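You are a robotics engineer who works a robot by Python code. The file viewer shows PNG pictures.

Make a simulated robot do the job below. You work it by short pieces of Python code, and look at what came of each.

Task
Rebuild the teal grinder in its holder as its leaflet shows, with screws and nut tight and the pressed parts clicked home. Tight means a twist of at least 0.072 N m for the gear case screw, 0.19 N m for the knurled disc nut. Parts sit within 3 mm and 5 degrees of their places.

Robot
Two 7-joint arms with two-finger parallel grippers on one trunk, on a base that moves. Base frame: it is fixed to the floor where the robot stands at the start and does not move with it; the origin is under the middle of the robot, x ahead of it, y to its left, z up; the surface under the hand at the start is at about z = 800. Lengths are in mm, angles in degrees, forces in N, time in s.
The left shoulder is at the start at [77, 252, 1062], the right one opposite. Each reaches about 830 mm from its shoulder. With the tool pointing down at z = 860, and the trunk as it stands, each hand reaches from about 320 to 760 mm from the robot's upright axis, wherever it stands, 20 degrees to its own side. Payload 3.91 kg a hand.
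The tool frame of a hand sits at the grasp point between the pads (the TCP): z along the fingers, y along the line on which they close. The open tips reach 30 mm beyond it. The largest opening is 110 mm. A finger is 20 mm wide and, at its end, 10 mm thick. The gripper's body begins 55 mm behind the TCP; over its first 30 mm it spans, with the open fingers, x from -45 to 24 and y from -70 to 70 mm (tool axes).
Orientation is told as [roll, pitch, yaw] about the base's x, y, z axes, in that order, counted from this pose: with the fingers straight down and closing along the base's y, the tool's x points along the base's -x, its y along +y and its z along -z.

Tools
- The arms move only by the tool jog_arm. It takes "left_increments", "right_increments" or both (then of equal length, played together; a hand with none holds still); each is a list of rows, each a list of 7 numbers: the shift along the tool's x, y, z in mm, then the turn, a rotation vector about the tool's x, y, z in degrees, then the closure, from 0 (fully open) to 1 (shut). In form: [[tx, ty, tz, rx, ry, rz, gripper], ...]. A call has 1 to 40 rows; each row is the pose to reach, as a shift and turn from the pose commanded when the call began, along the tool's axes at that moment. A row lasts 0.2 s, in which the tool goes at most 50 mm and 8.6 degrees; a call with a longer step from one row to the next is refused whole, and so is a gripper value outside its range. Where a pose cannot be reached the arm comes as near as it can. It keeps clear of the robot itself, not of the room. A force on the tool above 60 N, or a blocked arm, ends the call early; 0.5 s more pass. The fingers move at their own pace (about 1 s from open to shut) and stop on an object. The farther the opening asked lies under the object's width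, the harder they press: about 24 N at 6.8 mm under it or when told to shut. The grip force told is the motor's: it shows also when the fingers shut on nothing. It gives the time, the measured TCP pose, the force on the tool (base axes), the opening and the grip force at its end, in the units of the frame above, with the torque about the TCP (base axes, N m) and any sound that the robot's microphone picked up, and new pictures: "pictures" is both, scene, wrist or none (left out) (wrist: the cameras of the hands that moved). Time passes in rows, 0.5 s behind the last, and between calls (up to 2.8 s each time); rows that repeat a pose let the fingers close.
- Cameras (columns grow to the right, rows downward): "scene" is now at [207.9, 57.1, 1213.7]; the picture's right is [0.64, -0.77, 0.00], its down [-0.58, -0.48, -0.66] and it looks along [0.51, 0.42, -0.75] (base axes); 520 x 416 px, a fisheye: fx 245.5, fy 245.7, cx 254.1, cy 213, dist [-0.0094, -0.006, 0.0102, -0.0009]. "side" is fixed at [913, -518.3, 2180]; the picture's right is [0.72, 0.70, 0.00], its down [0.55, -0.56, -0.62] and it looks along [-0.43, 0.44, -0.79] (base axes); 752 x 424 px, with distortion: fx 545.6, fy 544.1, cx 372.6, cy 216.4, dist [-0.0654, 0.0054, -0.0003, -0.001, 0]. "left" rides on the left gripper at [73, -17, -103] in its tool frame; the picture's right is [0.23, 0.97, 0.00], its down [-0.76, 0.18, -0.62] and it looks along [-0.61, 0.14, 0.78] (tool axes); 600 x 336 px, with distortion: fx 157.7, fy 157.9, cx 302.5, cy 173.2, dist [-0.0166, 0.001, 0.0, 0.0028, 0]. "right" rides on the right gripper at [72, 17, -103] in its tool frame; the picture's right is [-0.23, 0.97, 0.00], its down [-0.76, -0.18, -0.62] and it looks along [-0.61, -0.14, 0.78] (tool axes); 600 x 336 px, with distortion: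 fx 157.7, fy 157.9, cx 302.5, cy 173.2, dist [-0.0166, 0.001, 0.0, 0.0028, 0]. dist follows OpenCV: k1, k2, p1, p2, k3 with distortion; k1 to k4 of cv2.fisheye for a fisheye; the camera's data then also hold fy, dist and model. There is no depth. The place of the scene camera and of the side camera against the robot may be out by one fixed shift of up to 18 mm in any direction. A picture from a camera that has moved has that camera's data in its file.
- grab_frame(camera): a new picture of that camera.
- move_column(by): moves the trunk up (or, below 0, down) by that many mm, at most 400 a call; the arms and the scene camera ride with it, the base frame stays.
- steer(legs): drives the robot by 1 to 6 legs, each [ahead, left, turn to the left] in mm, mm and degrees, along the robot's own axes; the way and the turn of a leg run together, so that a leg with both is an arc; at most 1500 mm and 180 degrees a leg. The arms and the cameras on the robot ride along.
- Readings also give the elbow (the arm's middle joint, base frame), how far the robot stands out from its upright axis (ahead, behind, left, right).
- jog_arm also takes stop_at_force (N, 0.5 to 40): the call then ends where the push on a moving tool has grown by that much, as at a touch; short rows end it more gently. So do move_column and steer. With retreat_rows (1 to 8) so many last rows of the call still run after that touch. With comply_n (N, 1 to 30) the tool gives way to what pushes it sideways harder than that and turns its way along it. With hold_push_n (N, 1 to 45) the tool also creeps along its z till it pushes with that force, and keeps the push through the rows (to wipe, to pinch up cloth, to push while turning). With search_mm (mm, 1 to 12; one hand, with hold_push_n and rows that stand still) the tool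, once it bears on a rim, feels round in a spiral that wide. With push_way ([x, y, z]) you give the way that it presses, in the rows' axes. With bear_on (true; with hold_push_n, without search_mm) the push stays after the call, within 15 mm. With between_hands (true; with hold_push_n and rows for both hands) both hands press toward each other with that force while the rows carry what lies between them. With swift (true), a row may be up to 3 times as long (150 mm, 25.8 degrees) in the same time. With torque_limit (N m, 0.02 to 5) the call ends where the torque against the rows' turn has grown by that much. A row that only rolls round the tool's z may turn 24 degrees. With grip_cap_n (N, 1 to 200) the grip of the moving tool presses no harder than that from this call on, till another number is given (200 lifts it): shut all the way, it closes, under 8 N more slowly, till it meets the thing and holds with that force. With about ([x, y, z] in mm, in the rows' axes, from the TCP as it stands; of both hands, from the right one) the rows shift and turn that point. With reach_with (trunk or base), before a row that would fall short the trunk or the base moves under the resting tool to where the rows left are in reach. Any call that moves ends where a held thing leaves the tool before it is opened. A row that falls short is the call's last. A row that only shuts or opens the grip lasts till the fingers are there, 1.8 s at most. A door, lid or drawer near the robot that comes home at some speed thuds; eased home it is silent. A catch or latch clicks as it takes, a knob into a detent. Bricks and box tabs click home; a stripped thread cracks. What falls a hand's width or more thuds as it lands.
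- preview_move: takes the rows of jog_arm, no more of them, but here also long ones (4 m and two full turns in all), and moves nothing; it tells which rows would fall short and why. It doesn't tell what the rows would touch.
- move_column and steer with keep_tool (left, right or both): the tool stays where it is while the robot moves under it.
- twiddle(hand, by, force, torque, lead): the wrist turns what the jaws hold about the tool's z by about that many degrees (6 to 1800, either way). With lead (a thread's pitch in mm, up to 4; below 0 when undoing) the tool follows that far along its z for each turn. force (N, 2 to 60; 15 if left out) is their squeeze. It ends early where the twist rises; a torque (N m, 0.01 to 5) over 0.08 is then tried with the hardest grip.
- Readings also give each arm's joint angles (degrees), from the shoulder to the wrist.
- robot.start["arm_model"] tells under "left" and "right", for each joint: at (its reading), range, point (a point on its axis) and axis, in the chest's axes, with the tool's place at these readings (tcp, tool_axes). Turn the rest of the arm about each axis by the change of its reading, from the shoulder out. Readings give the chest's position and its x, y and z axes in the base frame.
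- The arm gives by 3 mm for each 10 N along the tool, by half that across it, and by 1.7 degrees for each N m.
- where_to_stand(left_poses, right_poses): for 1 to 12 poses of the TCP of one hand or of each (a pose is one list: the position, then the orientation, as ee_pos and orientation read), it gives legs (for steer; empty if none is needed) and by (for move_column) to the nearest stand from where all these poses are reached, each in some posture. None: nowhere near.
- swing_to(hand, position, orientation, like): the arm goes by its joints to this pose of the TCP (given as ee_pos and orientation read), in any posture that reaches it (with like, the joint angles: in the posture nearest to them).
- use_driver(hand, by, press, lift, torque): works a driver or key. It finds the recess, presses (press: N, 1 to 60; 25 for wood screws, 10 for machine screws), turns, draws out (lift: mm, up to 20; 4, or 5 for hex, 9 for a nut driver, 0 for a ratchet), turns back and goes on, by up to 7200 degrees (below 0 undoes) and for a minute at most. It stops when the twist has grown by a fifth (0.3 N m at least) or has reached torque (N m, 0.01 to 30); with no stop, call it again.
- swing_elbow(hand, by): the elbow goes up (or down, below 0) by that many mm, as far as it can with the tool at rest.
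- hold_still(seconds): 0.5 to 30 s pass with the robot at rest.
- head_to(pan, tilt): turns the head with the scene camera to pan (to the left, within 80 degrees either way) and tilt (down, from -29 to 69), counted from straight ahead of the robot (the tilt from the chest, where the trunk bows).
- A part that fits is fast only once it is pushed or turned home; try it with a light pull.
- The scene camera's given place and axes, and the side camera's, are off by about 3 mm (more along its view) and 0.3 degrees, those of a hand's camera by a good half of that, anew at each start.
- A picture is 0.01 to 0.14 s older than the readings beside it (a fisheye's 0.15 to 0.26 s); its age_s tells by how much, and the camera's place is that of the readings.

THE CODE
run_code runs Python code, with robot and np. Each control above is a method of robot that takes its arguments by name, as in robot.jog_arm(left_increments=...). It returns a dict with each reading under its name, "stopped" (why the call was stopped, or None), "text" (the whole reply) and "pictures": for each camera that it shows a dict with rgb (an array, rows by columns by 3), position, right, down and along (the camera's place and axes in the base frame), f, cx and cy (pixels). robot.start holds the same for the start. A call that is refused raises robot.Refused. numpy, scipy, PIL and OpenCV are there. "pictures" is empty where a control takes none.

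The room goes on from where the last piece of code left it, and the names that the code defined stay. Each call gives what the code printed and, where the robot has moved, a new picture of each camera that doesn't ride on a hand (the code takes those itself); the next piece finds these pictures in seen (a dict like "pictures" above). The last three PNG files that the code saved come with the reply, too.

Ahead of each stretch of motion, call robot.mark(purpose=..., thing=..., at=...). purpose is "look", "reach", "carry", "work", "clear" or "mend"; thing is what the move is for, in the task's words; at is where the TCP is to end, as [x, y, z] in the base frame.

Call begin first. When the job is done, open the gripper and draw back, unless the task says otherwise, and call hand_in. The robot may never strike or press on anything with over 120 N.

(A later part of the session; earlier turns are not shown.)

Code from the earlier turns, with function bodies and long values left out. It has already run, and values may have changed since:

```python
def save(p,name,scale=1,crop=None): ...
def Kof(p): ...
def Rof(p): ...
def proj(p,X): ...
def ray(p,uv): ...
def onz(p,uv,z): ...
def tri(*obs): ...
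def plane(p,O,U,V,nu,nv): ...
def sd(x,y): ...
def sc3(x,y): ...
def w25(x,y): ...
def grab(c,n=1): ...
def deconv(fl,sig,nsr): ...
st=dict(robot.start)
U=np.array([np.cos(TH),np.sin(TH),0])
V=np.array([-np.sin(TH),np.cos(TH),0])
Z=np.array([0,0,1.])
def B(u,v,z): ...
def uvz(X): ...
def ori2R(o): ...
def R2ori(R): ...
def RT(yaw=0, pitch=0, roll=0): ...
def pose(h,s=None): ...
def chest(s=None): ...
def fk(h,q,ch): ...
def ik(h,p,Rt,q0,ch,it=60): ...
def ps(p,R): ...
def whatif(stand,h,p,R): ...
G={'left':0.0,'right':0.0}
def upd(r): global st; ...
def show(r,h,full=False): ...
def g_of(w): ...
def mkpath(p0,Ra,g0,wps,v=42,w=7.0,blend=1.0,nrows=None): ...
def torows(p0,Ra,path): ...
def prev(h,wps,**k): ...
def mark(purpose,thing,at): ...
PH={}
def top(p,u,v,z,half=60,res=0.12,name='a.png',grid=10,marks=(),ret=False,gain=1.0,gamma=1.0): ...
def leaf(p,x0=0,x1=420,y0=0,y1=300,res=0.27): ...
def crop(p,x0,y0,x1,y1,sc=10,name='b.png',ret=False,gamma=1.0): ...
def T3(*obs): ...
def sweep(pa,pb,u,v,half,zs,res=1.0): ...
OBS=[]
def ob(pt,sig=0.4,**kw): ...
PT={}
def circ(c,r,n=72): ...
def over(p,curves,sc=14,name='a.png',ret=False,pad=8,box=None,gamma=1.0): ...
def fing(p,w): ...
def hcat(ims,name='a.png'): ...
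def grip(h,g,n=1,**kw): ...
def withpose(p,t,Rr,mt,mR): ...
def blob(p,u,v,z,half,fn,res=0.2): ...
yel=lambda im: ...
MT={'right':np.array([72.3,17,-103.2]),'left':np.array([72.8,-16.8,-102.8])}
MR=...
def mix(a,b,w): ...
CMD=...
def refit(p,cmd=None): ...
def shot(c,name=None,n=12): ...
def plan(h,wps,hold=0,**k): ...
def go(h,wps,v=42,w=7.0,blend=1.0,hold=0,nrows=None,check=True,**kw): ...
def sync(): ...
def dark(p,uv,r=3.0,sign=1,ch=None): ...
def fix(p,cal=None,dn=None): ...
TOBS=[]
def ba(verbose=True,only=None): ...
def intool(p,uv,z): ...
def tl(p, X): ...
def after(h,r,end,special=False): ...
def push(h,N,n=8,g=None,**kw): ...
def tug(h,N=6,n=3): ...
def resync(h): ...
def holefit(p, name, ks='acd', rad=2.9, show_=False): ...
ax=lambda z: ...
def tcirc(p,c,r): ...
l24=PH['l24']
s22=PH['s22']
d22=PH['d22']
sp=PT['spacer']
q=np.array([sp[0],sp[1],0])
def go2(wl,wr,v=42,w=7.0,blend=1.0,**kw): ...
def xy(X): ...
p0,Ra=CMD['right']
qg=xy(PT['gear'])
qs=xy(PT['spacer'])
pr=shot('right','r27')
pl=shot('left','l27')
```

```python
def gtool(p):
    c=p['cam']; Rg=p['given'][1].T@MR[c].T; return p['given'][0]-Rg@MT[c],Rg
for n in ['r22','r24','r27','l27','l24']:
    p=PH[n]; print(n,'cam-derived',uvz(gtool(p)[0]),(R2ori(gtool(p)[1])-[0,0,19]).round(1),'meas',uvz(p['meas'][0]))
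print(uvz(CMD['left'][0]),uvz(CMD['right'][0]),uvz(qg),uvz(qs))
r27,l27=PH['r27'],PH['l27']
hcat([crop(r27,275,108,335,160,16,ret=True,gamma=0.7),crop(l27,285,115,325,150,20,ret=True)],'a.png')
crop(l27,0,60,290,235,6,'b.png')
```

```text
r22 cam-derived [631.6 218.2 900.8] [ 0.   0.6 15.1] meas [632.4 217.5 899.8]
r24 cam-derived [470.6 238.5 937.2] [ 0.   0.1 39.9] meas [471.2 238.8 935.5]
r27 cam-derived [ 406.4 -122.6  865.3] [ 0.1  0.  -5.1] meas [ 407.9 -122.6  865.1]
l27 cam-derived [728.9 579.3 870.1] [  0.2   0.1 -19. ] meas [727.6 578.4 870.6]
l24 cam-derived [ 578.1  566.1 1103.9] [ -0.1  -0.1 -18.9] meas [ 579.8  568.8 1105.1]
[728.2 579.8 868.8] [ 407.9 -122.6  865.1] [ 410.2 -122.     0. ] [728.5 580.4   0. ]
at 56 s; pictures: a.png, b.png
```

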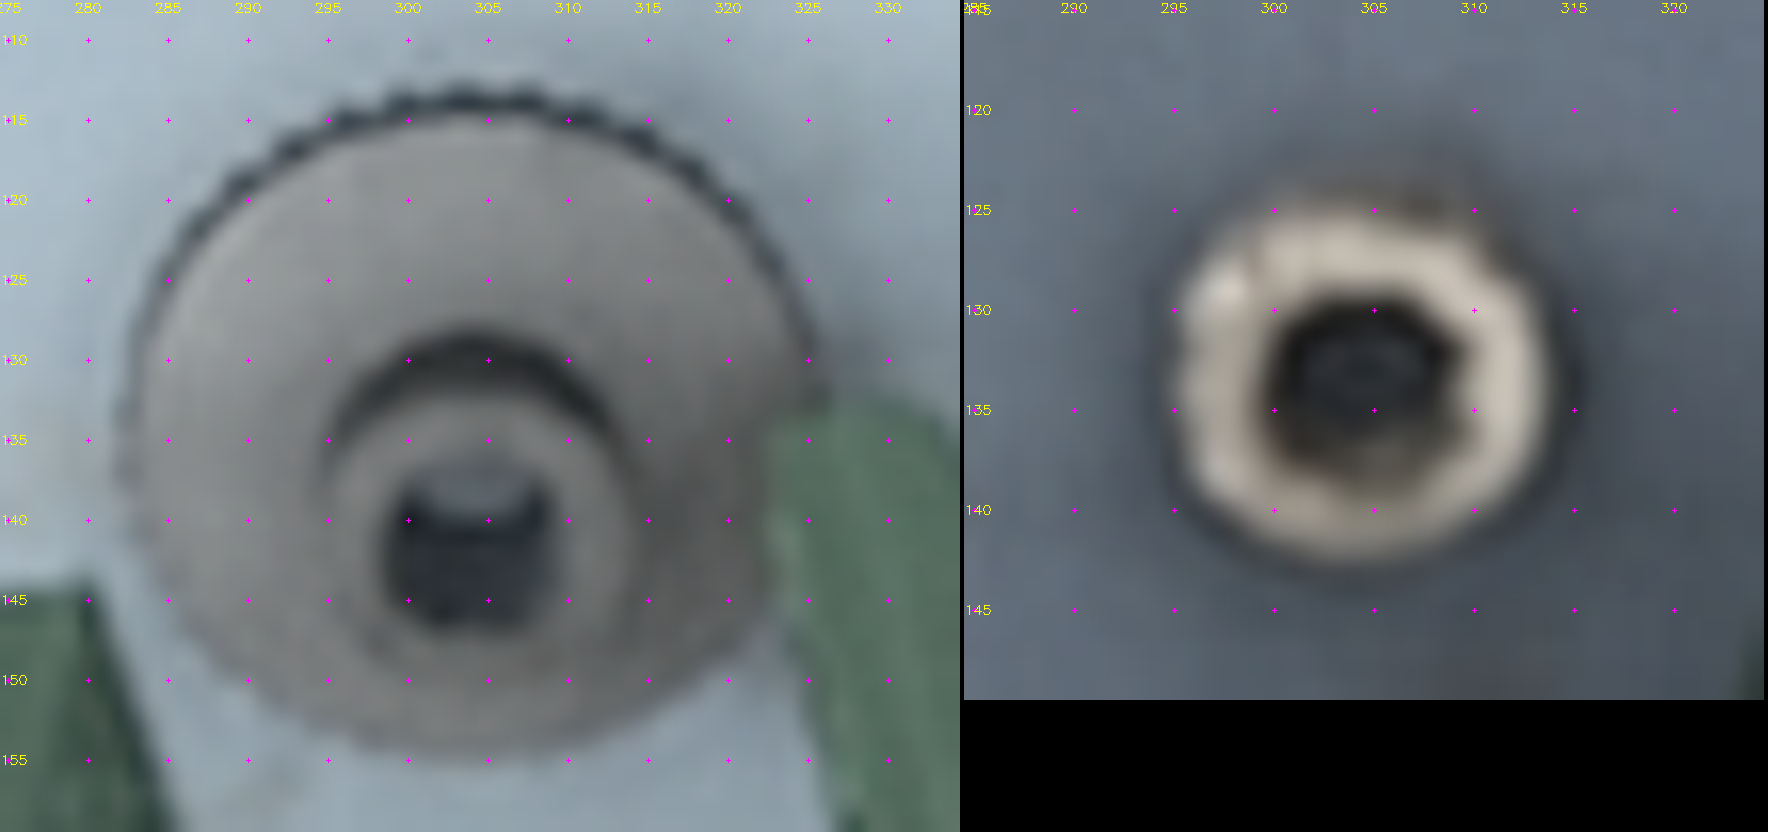

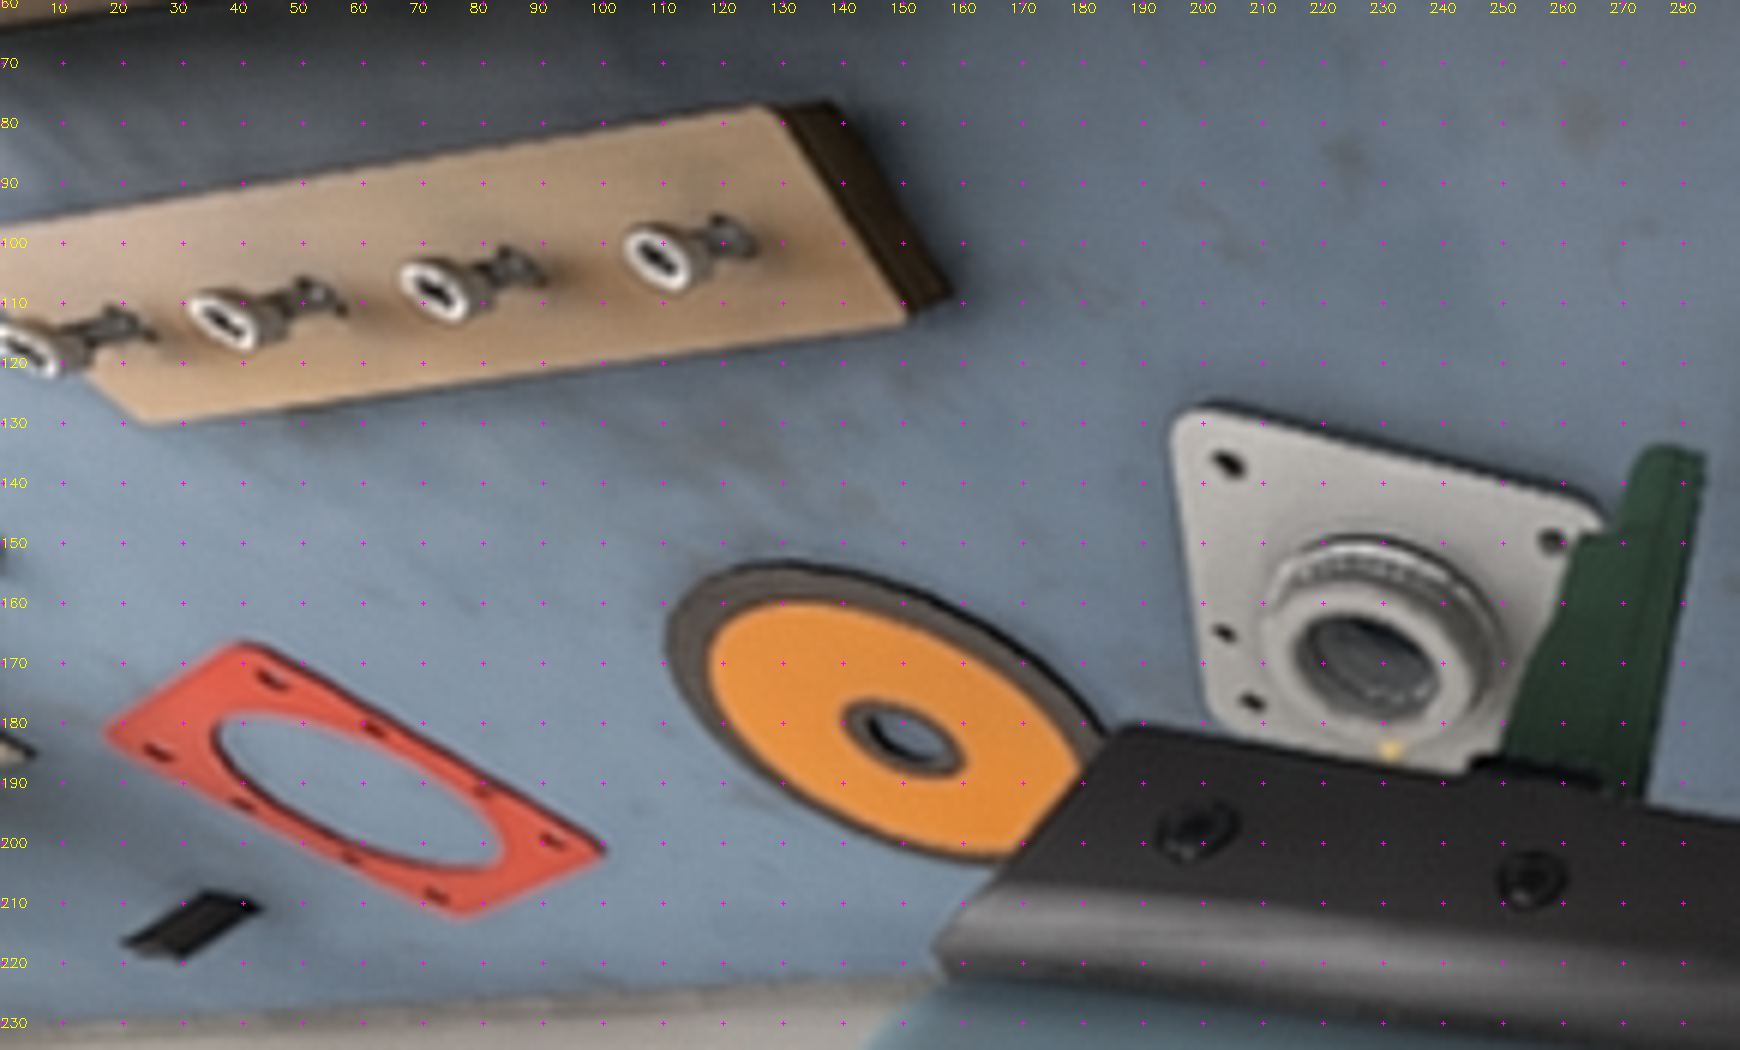

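```python
ob('gear',0.3,r27=(304.1,141.7)); ob('spacer',0.3,l27=(304.4,133.7))
ob('cv1',0.3,l27=dark(l27,(258.3,149.6),3)); ob('cv2',0.3,l27=dark(l27,(204.3,136.8),3.5)); ob('cv3',0.3,l27=dark(l27,(208.4,176.4),3)); ob('cvd1',0.3,l27=dark(l27,(203.6,165),2.5))
ob('disc',0.4,l27=(150.2,182.6)); ob('cvboss',0.5,l27=(227.8,170.8))
ba(only=['gear','spacer','cv2','disc'])
def rel(p,X):  # world point -> offset from the tool as this picture has it, base axes
    return np.asarray(X)-tl(p,[0,0,0])[0]
dg=rel(r27,PT['gear']); ds=rel(l27,PT['spacer']); print(uvz(dg),uvz(ds))
tg=CMD['right'][0]+dg+(30-9.0)*Z; ts=CMD['left'][0]+ds+(30-6.3)*Z; print(uvz(tg),uvz(ts))
r=go2([(ts+12*Z,RT(-19),g_of(34)),(ts,RT(-19),g_of(32))],[(tg+10*Z,RT(-5),g_of(34)),(tg,RT(-5),g_of(32))],v=16)
pr=shot('right','r28'); pl=shot('left','l28')
hcat([over(pr,[tcirc(pr,[0,0,21],10)],10,ret=True,box=(260,110,345,185),gamma=0.7),over(pl,[tcirc(pl,[0,0,23.7],10)],10,ret=True,box=(260,110,345,185),gamma=0.8)],'a.png')
```

```text
left [ 0.8   0.31 -2.64  0.22 -0.09 -0.05]; right [-0.12  0.01 -0.93  0.1   0.14  0.07]; scene [ 4.36  6.   10.17  0.39 -0.04 -0.1 ]; side [-3.65  7.36  9.1   0.03 -0.07  0.12]; 
cv2 [720.5 466.5 807.4] sd [1.1 1.  1.3] l24[-0.1  0. ] d22[ 0. -0.] l27[ 0. -0.]
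disc [782.2 347.7 804.5] sd [1.2 1.1 1.1] scene0[-0.2 -0.1] side0[-0.1 -0.2] right0[-0.6  0.7] l24[0.1 0.1] d22[-0.2 -0.3] l27[ 0. -0.]
gear [ 410.4 -122.   819.9] sd [0.8 0.7 1.2] right0[ 0.1 -0.3] left0[ 0.1 -0.1] s1[ 0.3 -0.1] side0[-0.1  0.3] r27[0. 0.]
spacer [728.7 581.9 807.9] sd [1.2 1.2 1.9] l24[ 0.2 -0.3] s22[0.  0.2] d22[ 0.  -0.2] l27[-0.1  0.1]
[  2.7   0.5 -45.5] [  0.9   3.4 -61.7]
[ 410.6 -122.   840.6] [729.1 583.2 830.8]
t=58.3 stopped=None left: uvz=[729.  582.4 831.3] rpy(bench)=[ -0.2   0.1 -18.9] F=[ 0.5 -0.4 -0.7] T=[-0.02, -0.02, 0.01] w=31.8 gf=0.3 q=[-5.8, 115.7, 13.7, 103.4, 105.8, -60.3, 20.8] elbow=[ 503.5  733.6 1166.4]
   | left joints allow a turn about the tool's z of: [190.0, -180.0]
   | right joints allow a turn about the tool's z of: [300.0, -40.0]
    err [-0.1 -0.8  0.5] 5 rows
t=58.3 stopped=None right: uvz=[ 411.5 -122.1  842.4] rpy(bench)=[ 0.   0.1 -5.5] F=[-0.1  0.3 -0.7] T=[0.01, 0.04, -0.03] w=32.9 gf=0.1 q=[108.8, 69.2, -82.2, 132.9, -96.5, 89.8, -130.1] elbow=[ 171.3 -316.6 1038.4]
   | left joints allow a turn about the tool's z of: [190.0, -180.0]
   | right joints allow a turn about the tool's z of: [300.0, -40.0]
    err [ 0.9 -0.1  1.8] 5 rows
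at 58 s; pictures: scene, side, a.png
```

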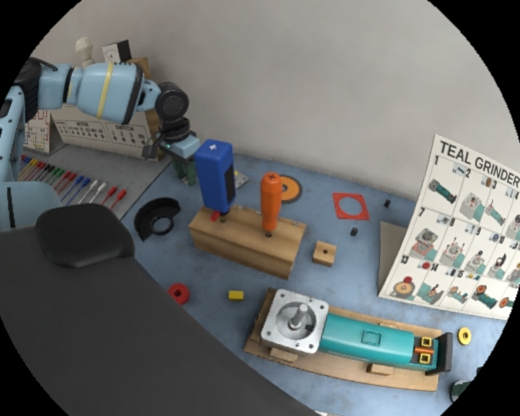

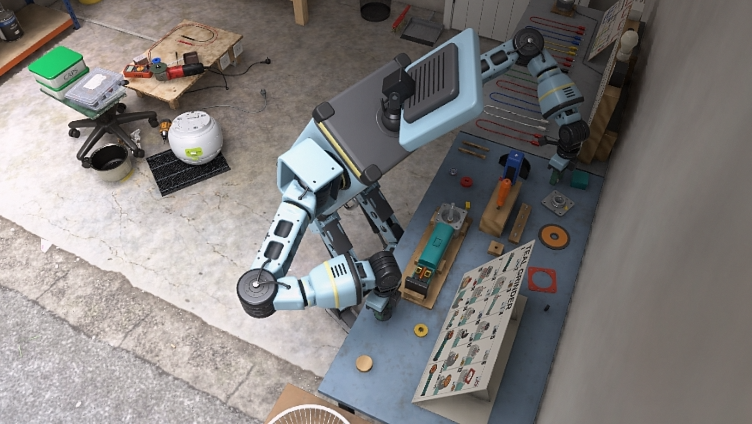

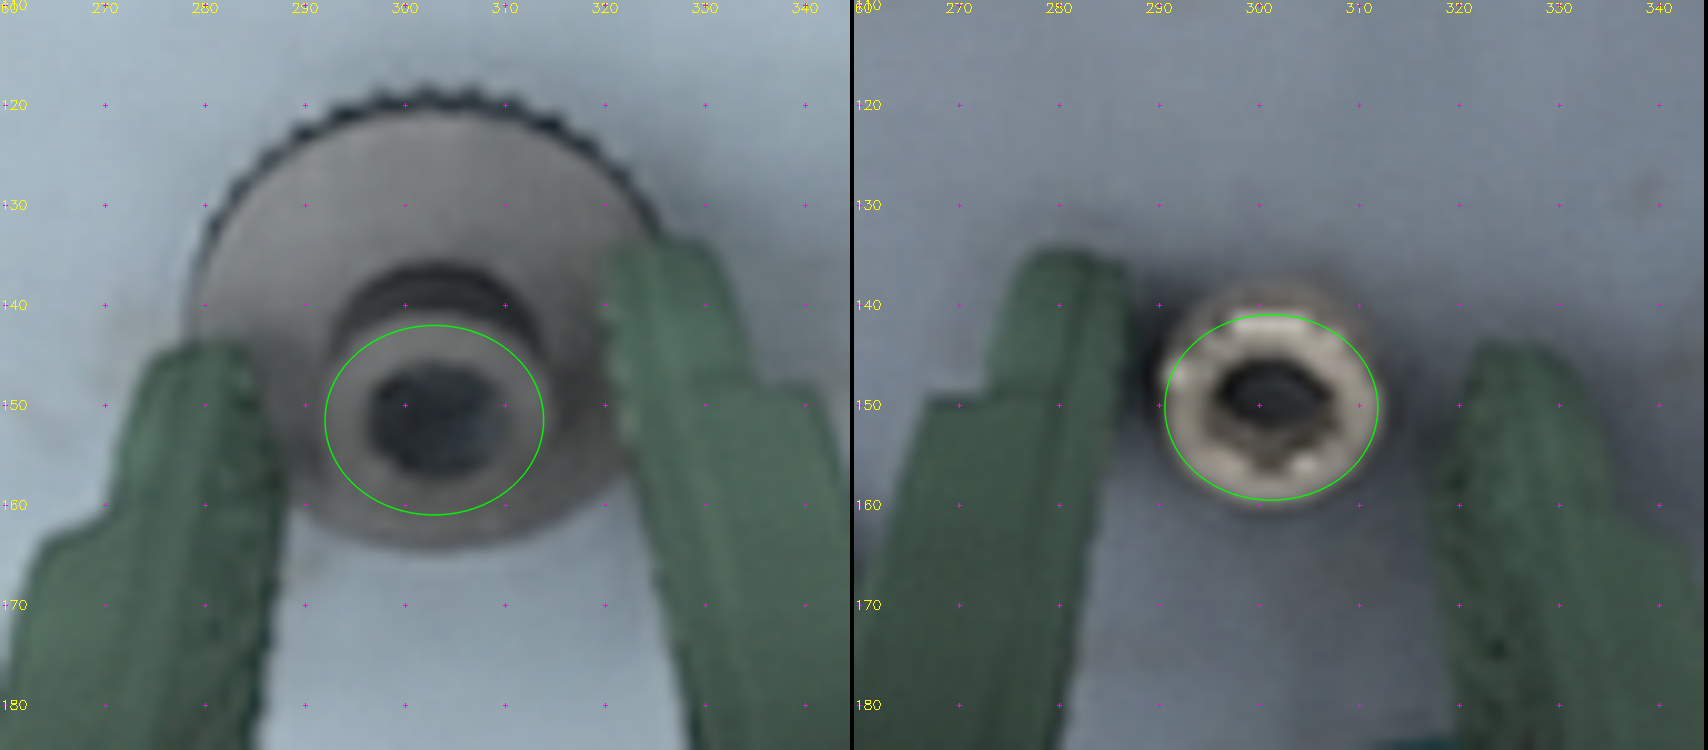

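```python
def grip2(gl,gr):
    r=upd(robot.jog_arm(left_increments=[[0,0,0,0,0,0,gl]],right_increments=[[0,0,0,0,0,0,gr]])); G['left']=gl;G['right']=gr; show(r,'left'); show(r,'right'); return r
r=grip2(1.0,1.0)
pr=shot('right','r29'); pl=shot('left','l29')
hcat([over(pr,[tcirc(pr,[0,0,21],10)],10,ret=True,box=(260,110,345,185),gamma=0.7),over(pl,[tcirc(pl,[0,0,23.7],10)],10,ret=True,box=(260,110,345,185),gamma=0.8)],'a.png')
pL=CMD['left'][0]
for u,v,z in [(485,430,950),(495,440,930),(500,450,980),(520,480,960)]:
    print(u,v,z,prev('left',[(pL+70*Z,RT(-19)),(B(600,570,945),RT(-15)),(B(u,v,z),RT(-10))]))
```

```text
t=59.1 stopped=None left: uvz=[729.1 582.3 831.4] rpy(bench)=[ -0.2   0.1 -18.9] F=[ 0.2  0.  -0.6] T=[-0.03, -0.02, -0.03] w=18.8 gf=23.8 q=[-5.8, 115.7, 13.7, 103.4, 105.8, -60.3, 20.8] elbow=[ 503.5  733.6 1166.4]
   | left joints allow a turn about the tool's z of: [190.0, -180.0]
   | right joints allow a turn about the tool's z of: [300.0, -40.0]
t=59.1 stopped=None right: uvz=[ 411.5 -122.1  842.4] rpy(bench)=[-0.1  0.1 -5.5] F=[-0.2  0.1  0.3] T=[-0.02, -0.01, 0.0] w=21.3 gf=24.4 q=[108.8, 69.2, -82.2, 132.9, -96.5, 89.8, -130.1] elbow=[ 171.3 -316.6 1038.4]
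   | left joints allow a turn about the tool's z of: [190.0, -180.0]
   | right joints allow a turn about the tool's z of: [300.0, -40.0]
485 430 950 left hand would fall short: row 9, 10, 11, 12 (row 9: joint 4 at its end (1 is at the shoulder); short by 15.0 mm and 0.0 degrees; the last pose is in reach with the trunk moved by -150.0 mm; with reach_with the robot looks for a place from which the rows are in reach)
495 440 930 left hand would fall short: row 9, 10, 11 (row 9: joint 4 at its end (1 is at the shoulder); short by 40.0 mm and 1.0 degrees; the last pose is in reach with the trunk moved by -150.0 mm; with reach_with the robot looks for a place from which the rows are in reach)
500 450 980 left hand would fall short: row 9, 10, 11 (row 9: joint 4 at its end (1 is at the shoulder); short by 19.0 mm and 1.0 degrees; the last pose is in reach with the trunk moved by -100.0 mm; with reach_with the robot looks for a place from which the rows are in reach)
520 480 960 left hand would fall short: row 9, 10 (row 9: joint 4 at its end (1 is at the shoulder); short by 21.0 mm and 1.0 degrees; the last pose is in reach with the trunk moved by -100.0 mm; with reach_with the robot looks for a place from which the rows are in reach)
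at 59 s; pictures: scene, side, a.png
```

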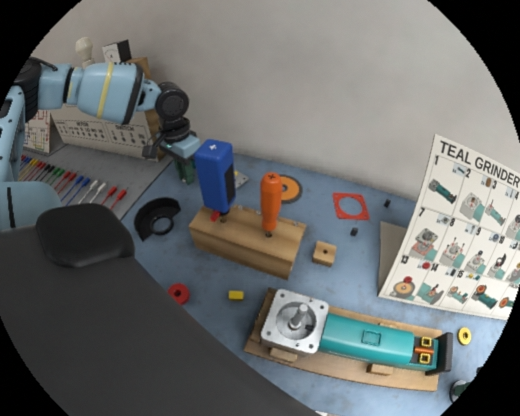

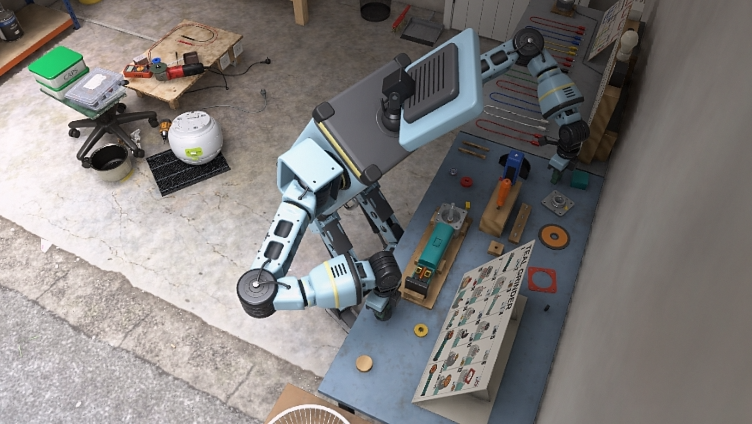

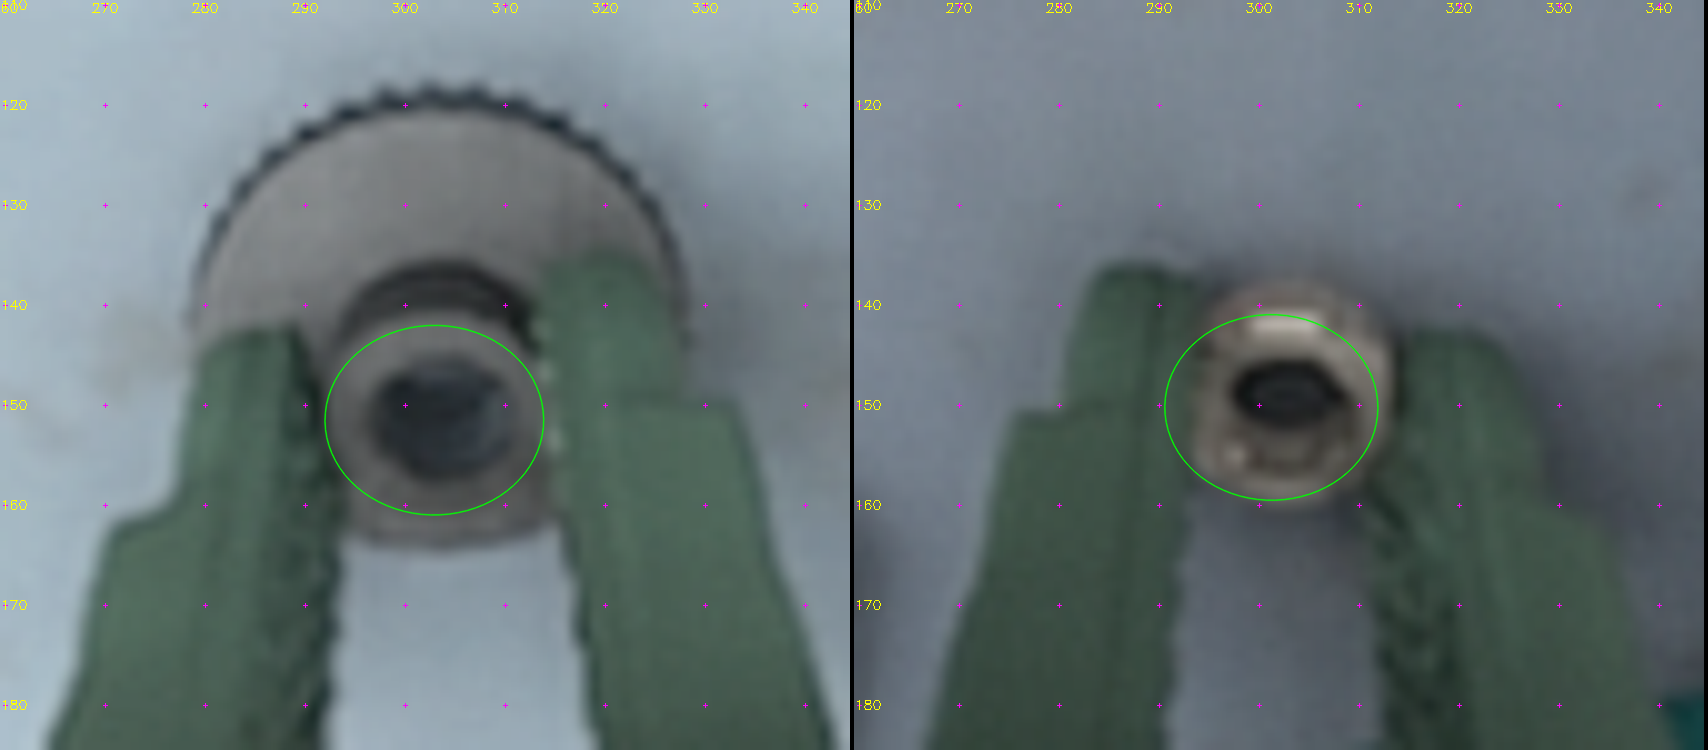

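```python
def addcentre(c,uv,z,sig=0.3):
    p=[q for q in PH.values() if q['cam']==c][-1]; o=intool(p,uv,z)
    TOBS.append((c,[o[0],0,z],np.array(uv,float),np.array([sig,3.0])))
addcentre('left',(302.9,150.8),23.5); addcentre('right',(303.3,151.5),22.4); addcentre('right',(303.2,150.5),22.9); addcentre('right',(302.8,179.7),-17.5)
ba(only=['hole_a','bush_in'])
C=np.mean([PT['hole_'+k] for k in 'abcd'],0); print(uvz(C)); cq=xy(C)
og=intool(PH['r29'],(303.3,151.5),22.4); osp=intool(PH['l29'],(302.9,150.8),23.5); print(og,osp)
pL=CMD['left'][0]; pR=CMD['right'][0]; Rg=RT(35); tR=cq+972*Z-Rg@np.array([og[0],og[1],0])
wl=[(pL+70*Z,RT(-19)),(B(640,570,985),RT(-15)),(B(545,500,1025),RT(-10))]
wr=[(pR+70*Z,RT(-5)),(B(430,-50,985),RT(10)),(tR+14*Z-50*V,RT(30)),(tR,Rg)]
mark('carry','gear',tR)
r=go2(wl,wr,v=44,blend=0.9)
pr=shot('right','r30'); pl=shot('left','l30',20); s=shot('scene','s30')
cur=[circ(cq+918.5*Z,5.5),tcirc(pr,[og[0],og[1],42.4],6.3),tcirc(pr,[og[0],og[1],42.4],25)]+[circ(PT['hole_'+k],2.9) for k in 'abcd']
hcat([over(pr,cur,9,ret=True,box=(250,75,360,185),gamma=0.7),over(pl,cur,None,ret=True,gamma=0.7)],'a.png')
```

```text
left [-0.57  0.12 -2.52  0.22 -0.08 -0.09]; right [-0.11 -0.35 -1.18  0.08  0.21  0.08]; scene [ 4.82  6.46 10.23  0.38 -0.03 -0.13]; side [-4.05  7.52 10.53  0.03 -0.07  0.1 ]; 
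bush_in [470.6 238.3 847.9] sd [0.4 0.5 0.5] r13[-0.3  0.5] r12[-0.3 -0.1] r16[-0. -0.] r24[0.1 0.1] l24[-0.2  0. ] s22[-0.4  0.5]
hole_a [439.9 269.3 861.9] sd [0.4 0.5 0.6] s1[-0.1  0.1] d1[0.2 0.2] left0[-0.   0.1] r6[-0.4  0. ] l6[0.1 0.2] s6[ 0.1 -0.2] r7[-0.4 -0. ] l18[-0.1 -0.1] r8[ 0.4 -0.3] r9[0.2 0. ] r12[ 0.6 -0. ] r13[-0.1  0. ] r14[0.  0.1] r15[-0.   0.2] r16[-0.2  0. ] r19[ 0.1 -0.2] r21[ 0.4 -0.2] r24[-0.   0.1] l24[0.1 0.1] s22[ 0.3 -0.2]
[470.5 238.3 862. ]
[1.00e-02 2.20e-01 2.24e+01] [ 0.13  0.19 23.5 ]
t=62.2 stopped=None left: uvz=[ 545.   499.5 1025.2] rpy(bench)=[  0.4  -0.2 -10. ] F=[-0.4  0.4 -0.5] T=[-0.03, -0.01, -0.02] w=18.8 gf=24.4 q=[43.6, 120.1, 9.1, 138.0, 125.2, -82.0, 53.7] elbow=[ 383.5  762.2 1242.1]
   | left joints allow a turn about the tool's z of: [230.0, -140.0]
   | right joints allow a turn about the tool's z of: [260.0, -50.0]
    err [ 0.  -0.5  0.2] 13 rows
t=62.2 stopped=None right: uvz=[470.4 237.4 971.9] rpy(bench)=[ 0.1 -0.3 34.7] F=[ 0.7 -0.5 -1.7] T=[-0.02, 0.03, -0.02] w=21.3 gf=23.8 q=[129.2, 0.5, -79.1, 110.3, -79.4, 97.4, -122.6] elbow=[ 455.6  -68.  1114.8]
   | left joints allow a turn about the tool's z of: [230.0, -140.0]
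   | right joints allow a turn about the tool's z of: [260.0, -50.0]
    err [-0.2 -0.7 -0.1] 13 rows
at 62 s; pictures: scene, side, a.png
```

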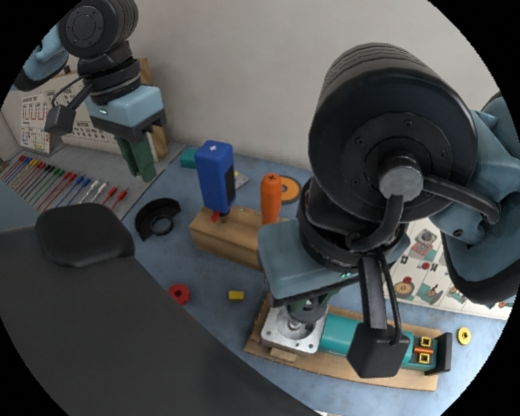

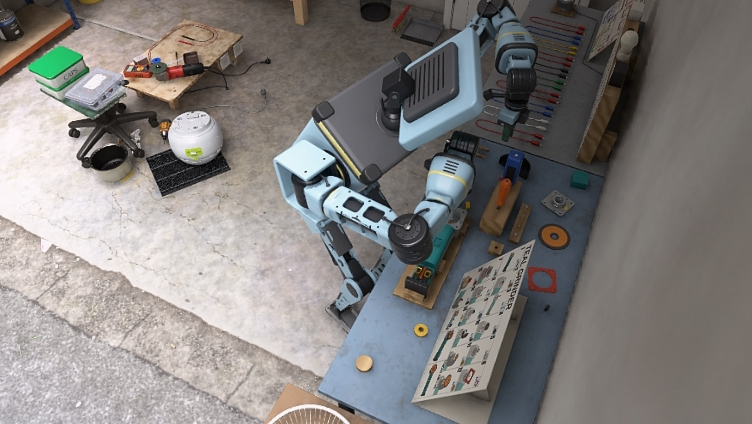

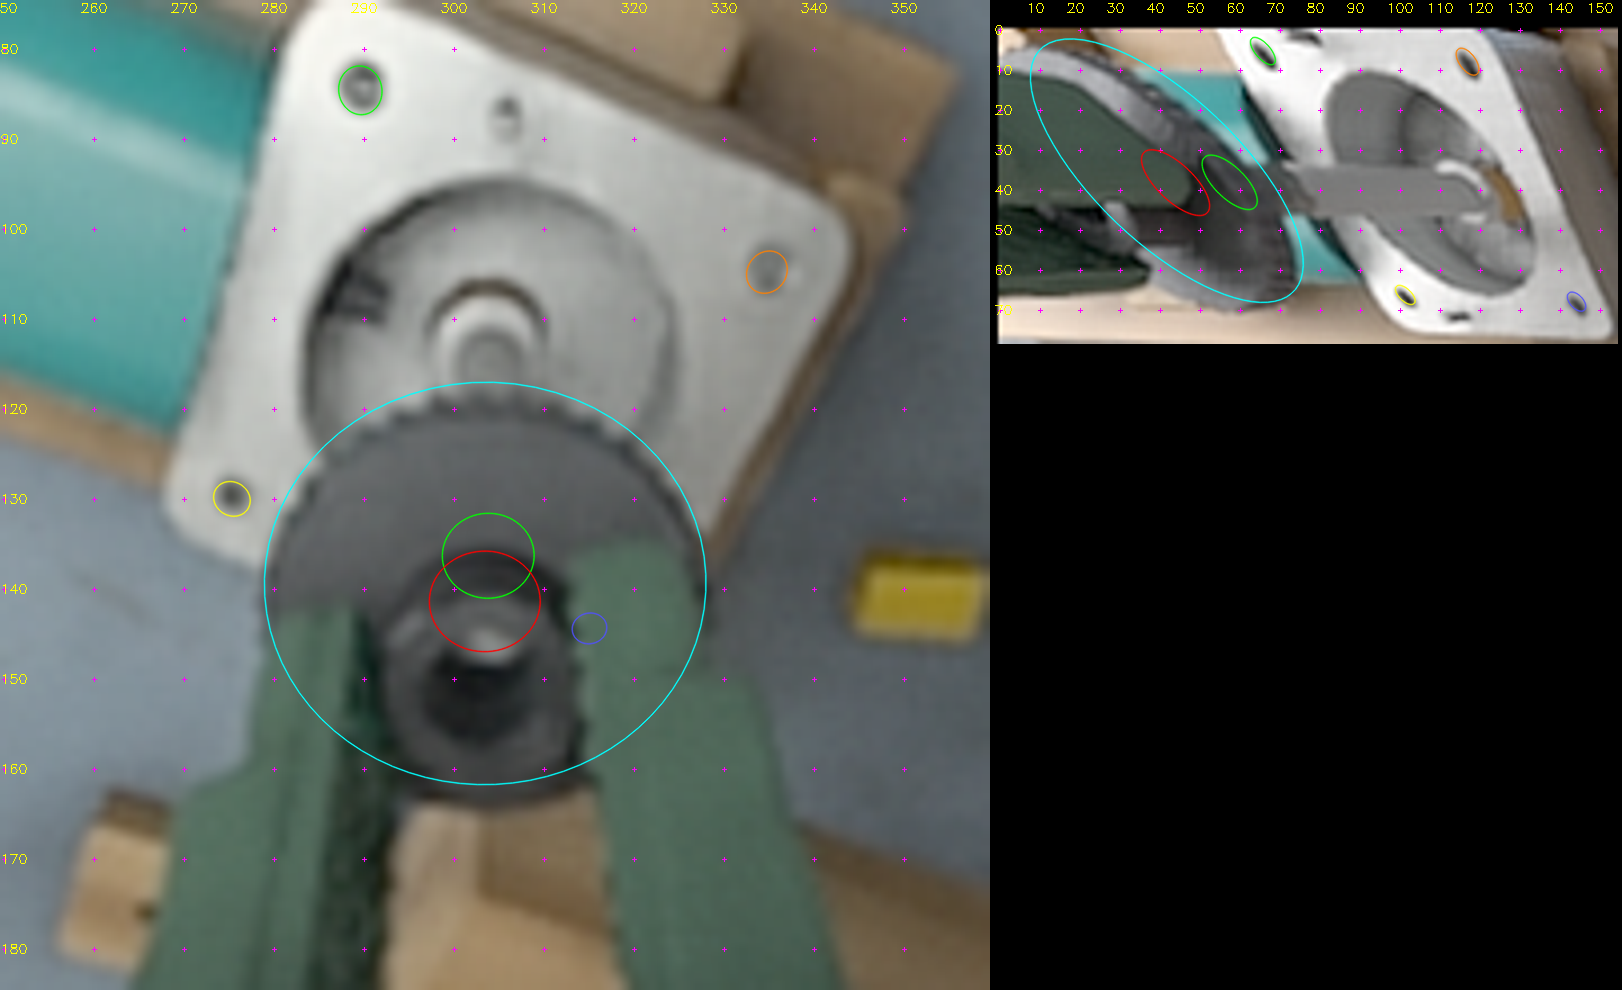

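```python
r30,l30=PH['r30'],PH['l30']
print(holefit(r30,'r30','acd'),[ (k,dark(l30,proj(l30,PT['hole_'+k])[0],3.0)) for k in 'abc'])
for k in 'abc': ob('hole_'+k,0.4,l30=dark(l30,proj(l30,PT['hole_'+k])[0],3.0))
ba(False); C=np.mean([PT['hole_'+k] for k in 'abcd'],0); cq=xy(C)
d=xy(C-tl(r30,[og[0],og[1],42])[0]); print(uvz(C),uvz(d),uvz(tl(r30,[0,0,0])[0]))
q=xy(CMD['right'][0]+d)
mark('carry','gear',q+891*Z)
r=go('right',[(q+965*Z,RT(35)),(q+884*Z,RT(35))],v=9,blend=0.3,stop_at_force=10)
pr=shot('right','r31'); pl=shot('left','l31',20)
hcat([crop(pr,250,95,360,195,9,ret=True,gamma=0.7),crop(pl,40,0,160,85,8,ret=True,gamma=0.7)],'a.png')
```

```text
{'a': array([334.8, 103.9]), 'c': array([275.6, 129.6]), 'd': array([289.8,  84.1])} [('a', array([117.19,   9.07])), ('b', array([144.53,  69.19])), ('c', array([101.68,  67.26]))]
[470.5 238.4 862. ] [-0.8  0.5  0. ] [471.4 237.6 972.5]
t=66.4 stopped=stopped in row 12 (right hand): the force on the tool changed by as much as was asked; the commanded pose now lies on the row's line, as far along as the tool got right: uvz=[471.6 237.  893.2] rpy(bench)=[ 0.1 -0.4 34.7] F=[-0.1 -0.5  0.8] T=[0.02, 0.01, 0.03] w=21.3 gf=23.8 q=[123.4, 0.9, -87.8, 112.8, -88.2, 91.3, -121.8] elbow=[ 458.9  -69.1 1071.1]
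   | right joints allow a turn about the tool's z of: [290.0, -50.0]
   | stopped in row 12 (right hand): the force on the tool changed by as much as was asked; the commanded pose now lies on the row's line, as far along as the tool got
    err [ 1.9 -1.4  9.2] [ 0.38 -0.16 -0.3 ] 12 rows
at 66 s; pictures: scene, side, a.png
```

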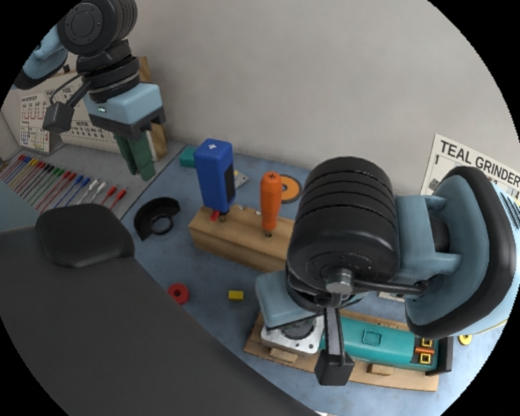

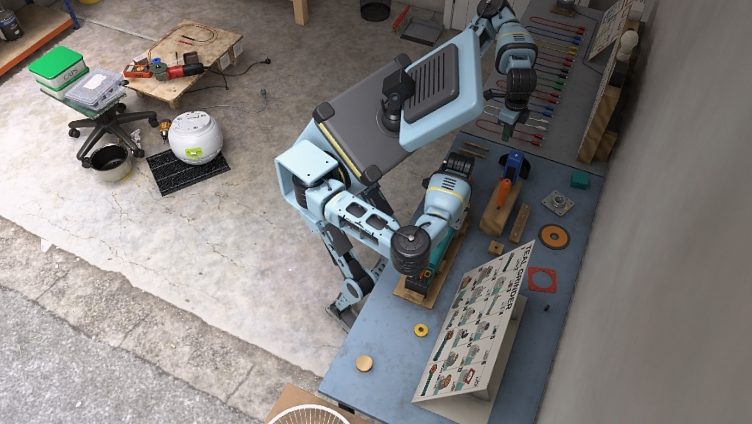

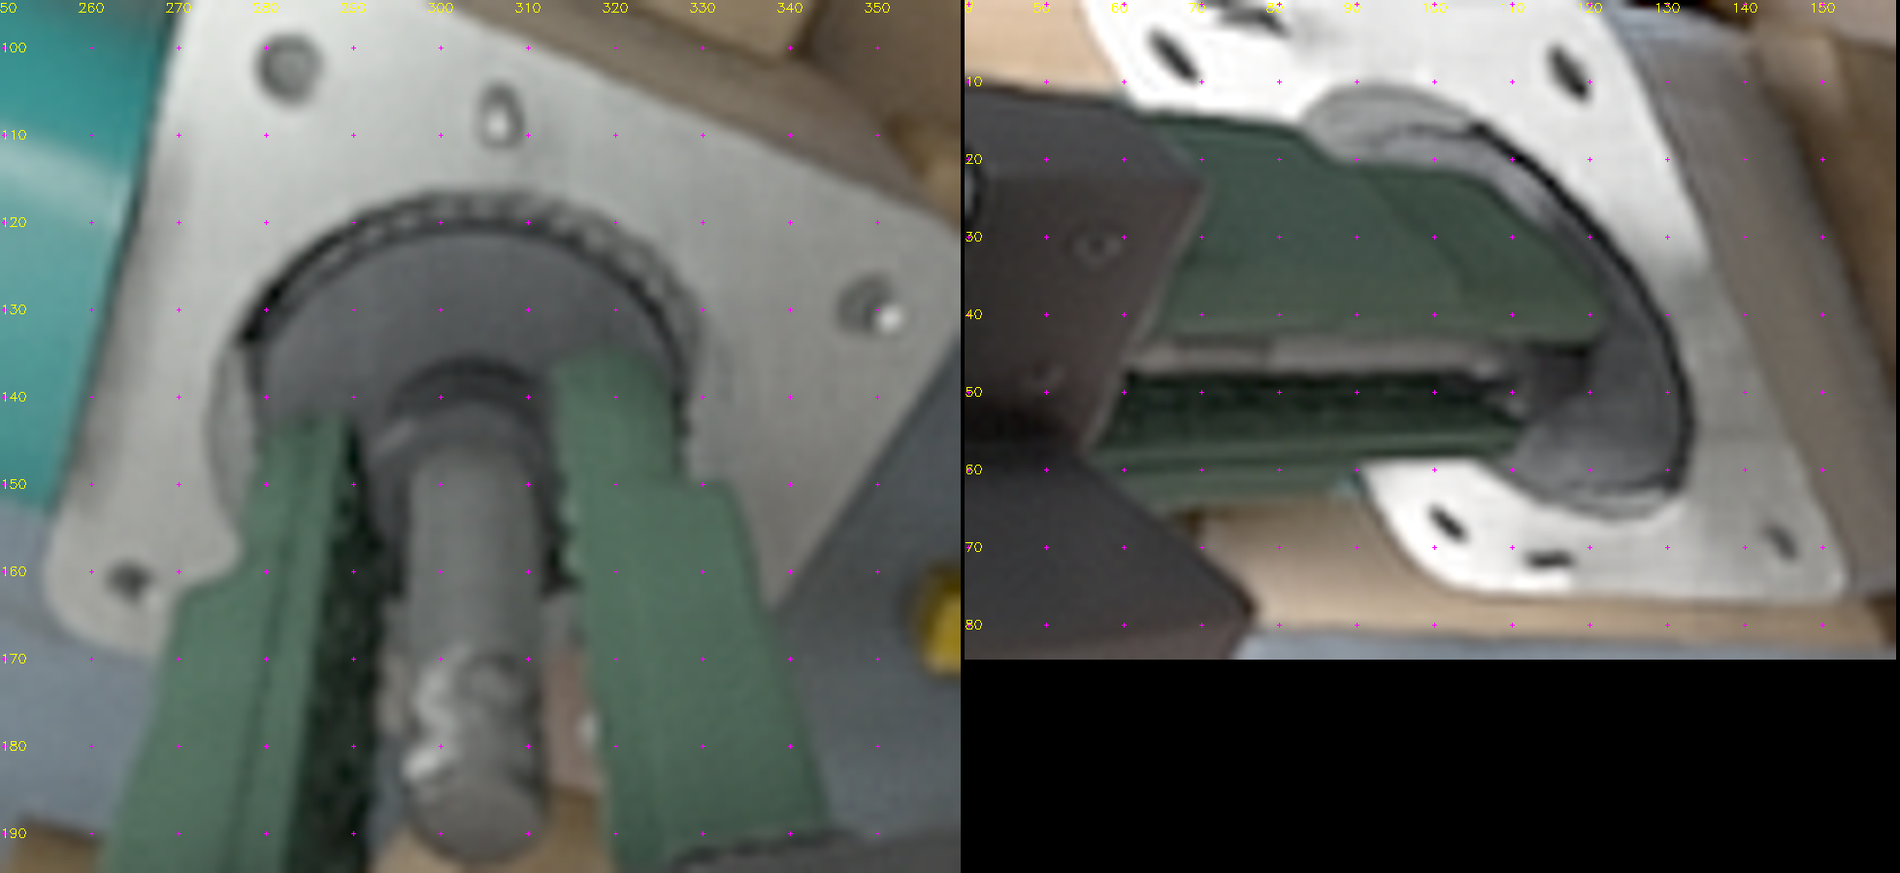

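```python
mark('work','gear',pose('right')[0]-2*Z)
r=push('right',28,9)
pr=shot('right','r32'); pl=shot('left','l32',20)
hcat([crop(pr,250,95,360,195,9,ret=True,gamma=0.7),crop(pl,40,0,160,85,8,ret=True,gamma=0.7)],'a.png')
```

```text
t=68.4 stopped=None right: uvz=[471.7 238.6 889.2] rpy(bench)=[-0.1  0.  34.8] F=[-1.6 -0.3 25.8] T=[-0.05, 0.14, 0.06] w=21.4 gf=24.2 q=[123.0, 0.7, -88.3, 112.4, -88.5, 91.2, -122.1] elbow=[ 457.3  -68.8 1070.5]
   | right joints allow a turn about the tool's z of: [290.0, -50.0]
at 68 s; pictures: scene, side, a.png
```

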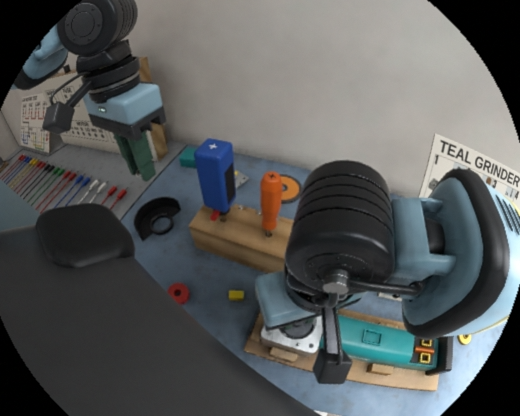

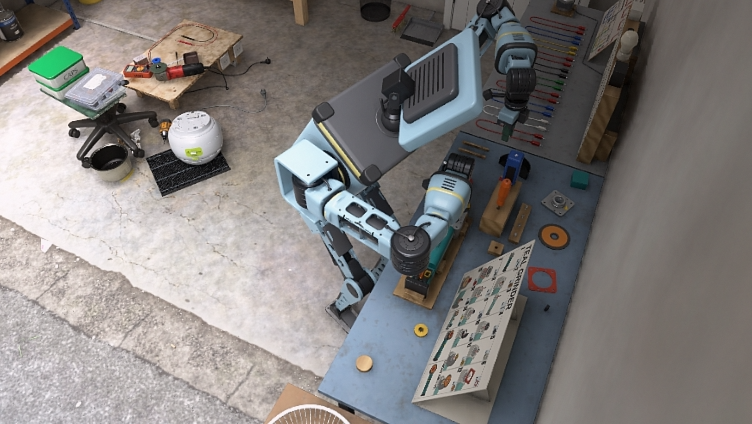

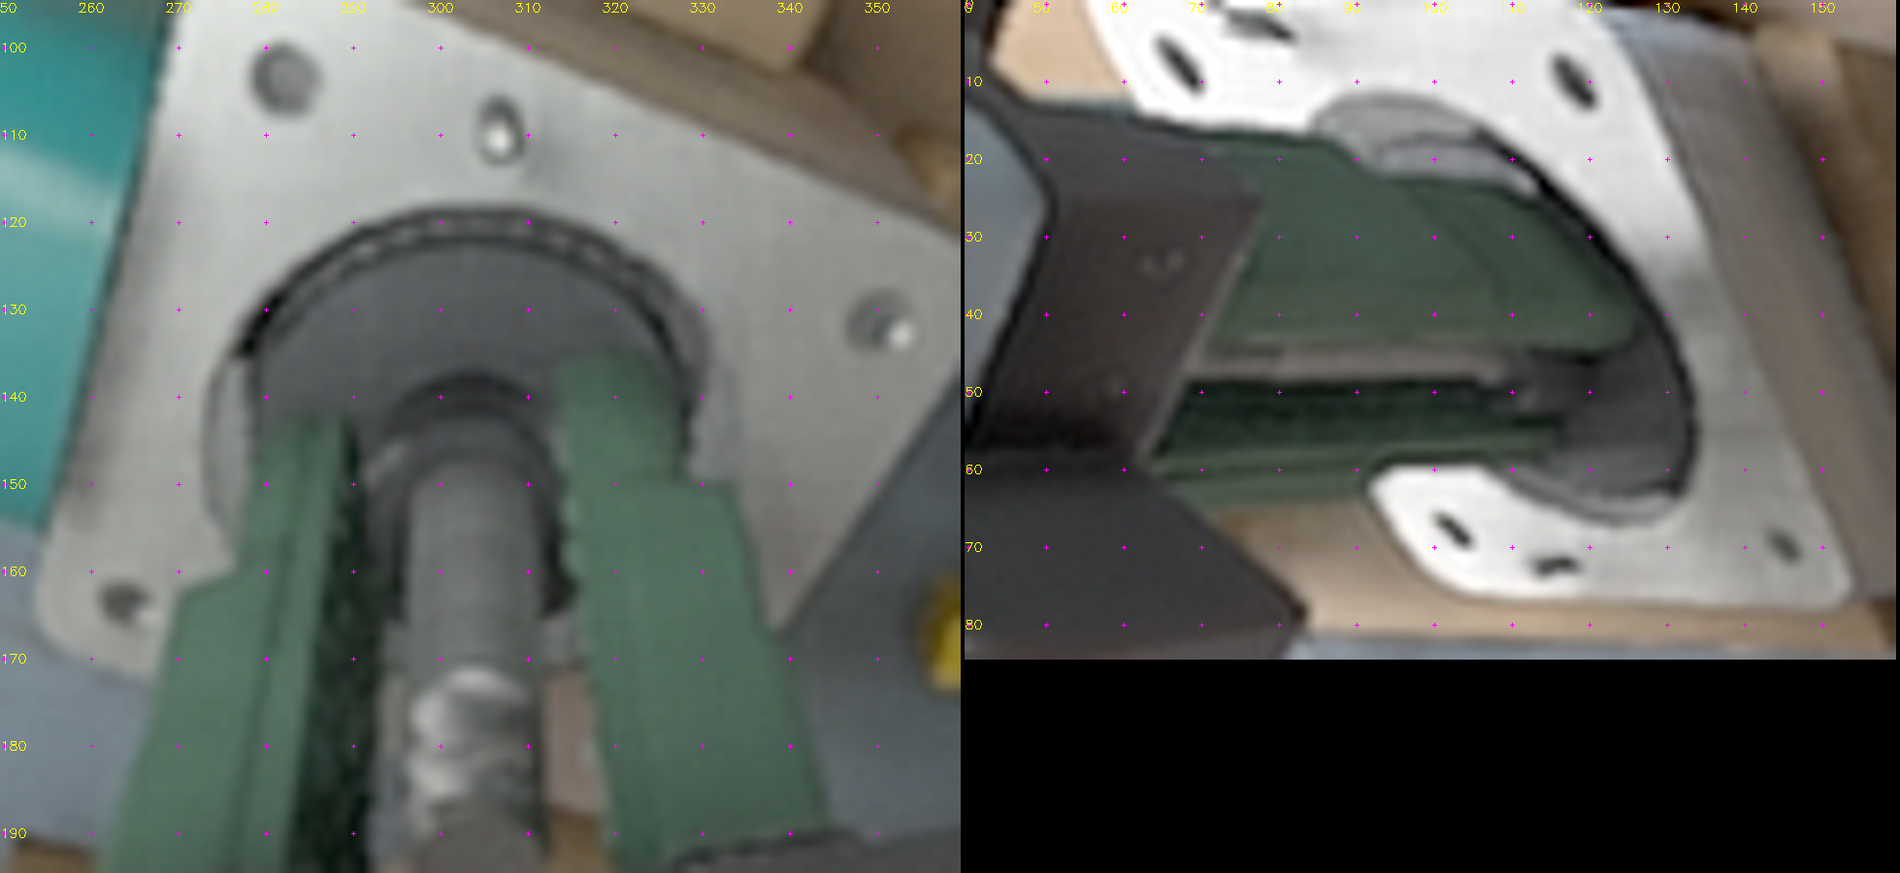

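```python
z0=pose('right')[0][2]
r=tug('right',8,3)
if st['right_contact_force'][2]>-4:
    q=xy(pose('right')[0])
    r=go('right',[(q+(z0+22)*Z,RT(35))],v=16)
    r=go('right',[(q+(z0-8)*Z,RT(35))],v=6,stop_at_force=15)
pr=shot('right','r33')
hcat([crop(PH[n],250,95,360,195,8,ret=True,gamma=0.7) for n in('r32','r33')],'a.png')
```

```text
t=69.4 stopped=None right: uvz=[470.9 237.4 893. ] rpy(bench)=[-0.3  0.3 34.6] F=[-0.   0.5 -2. ] T=[0.0, 0.03, 0.01] w=21.4 gf=24.1 q=[123.4, 0.6, -87.9, 112.4, -87.9, 91.7, -121.9] elbow=[ 458.6  -70.  1074. ]
   | right joints allow a turn about the tool's z of: [290.0, -50.0]
t=70.3 stopped=None right: uvz=[470.6 239.1 909.8] rpy(bench)=[ 0.3  0.2 35.2] F=[-0.7  1.4 -1.7] T=[0.0, 0.04, 0.02] w=21.3 gf=24.0 q=[124.7, 0.8, -85.7, 112.3, -85.7, 92.9, -122.6] elbow=[ 454.3  -69.4 1082. ]
   | right joints allow a turn about the tool's z of: [300.0, -50.0]
    err [-0.3  1.7 -1.4] [0.01 0.36 0.2 ] 3 rows
t=72.5 stopped=stopped in row 7 (right hand): the force on the tool changed by as much as was asked; the commanded pose now lies on the row's line, as far along as the tool got right: uvz=[471.4 237.9 888.9] rpy(bench)=[ 0.2 -0.6 35.3] F=[-0.5  2.8  0.5] T=[0.03, 0.08, 0.01] w=21.4 gf=23.8 q=[122.7, 1.1, -88.0, 113.0, -88.9, 91.1, -122.4] elbow=[ 457.7  -70.9 1068.1]
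   | right joints allow a turn about the tool's z of: [290.0, -50.0]
   | stopped in row 7 (right hand): the force on the tool changed by as much as was asked; the commanded pose now lies on the row's line, as far along as the tool got
    err [0.6 0.4 7.7] [ 0.6  -0.19  0.3 ] 7 rows
at 72 s; pictures: scene, side, a.png
```

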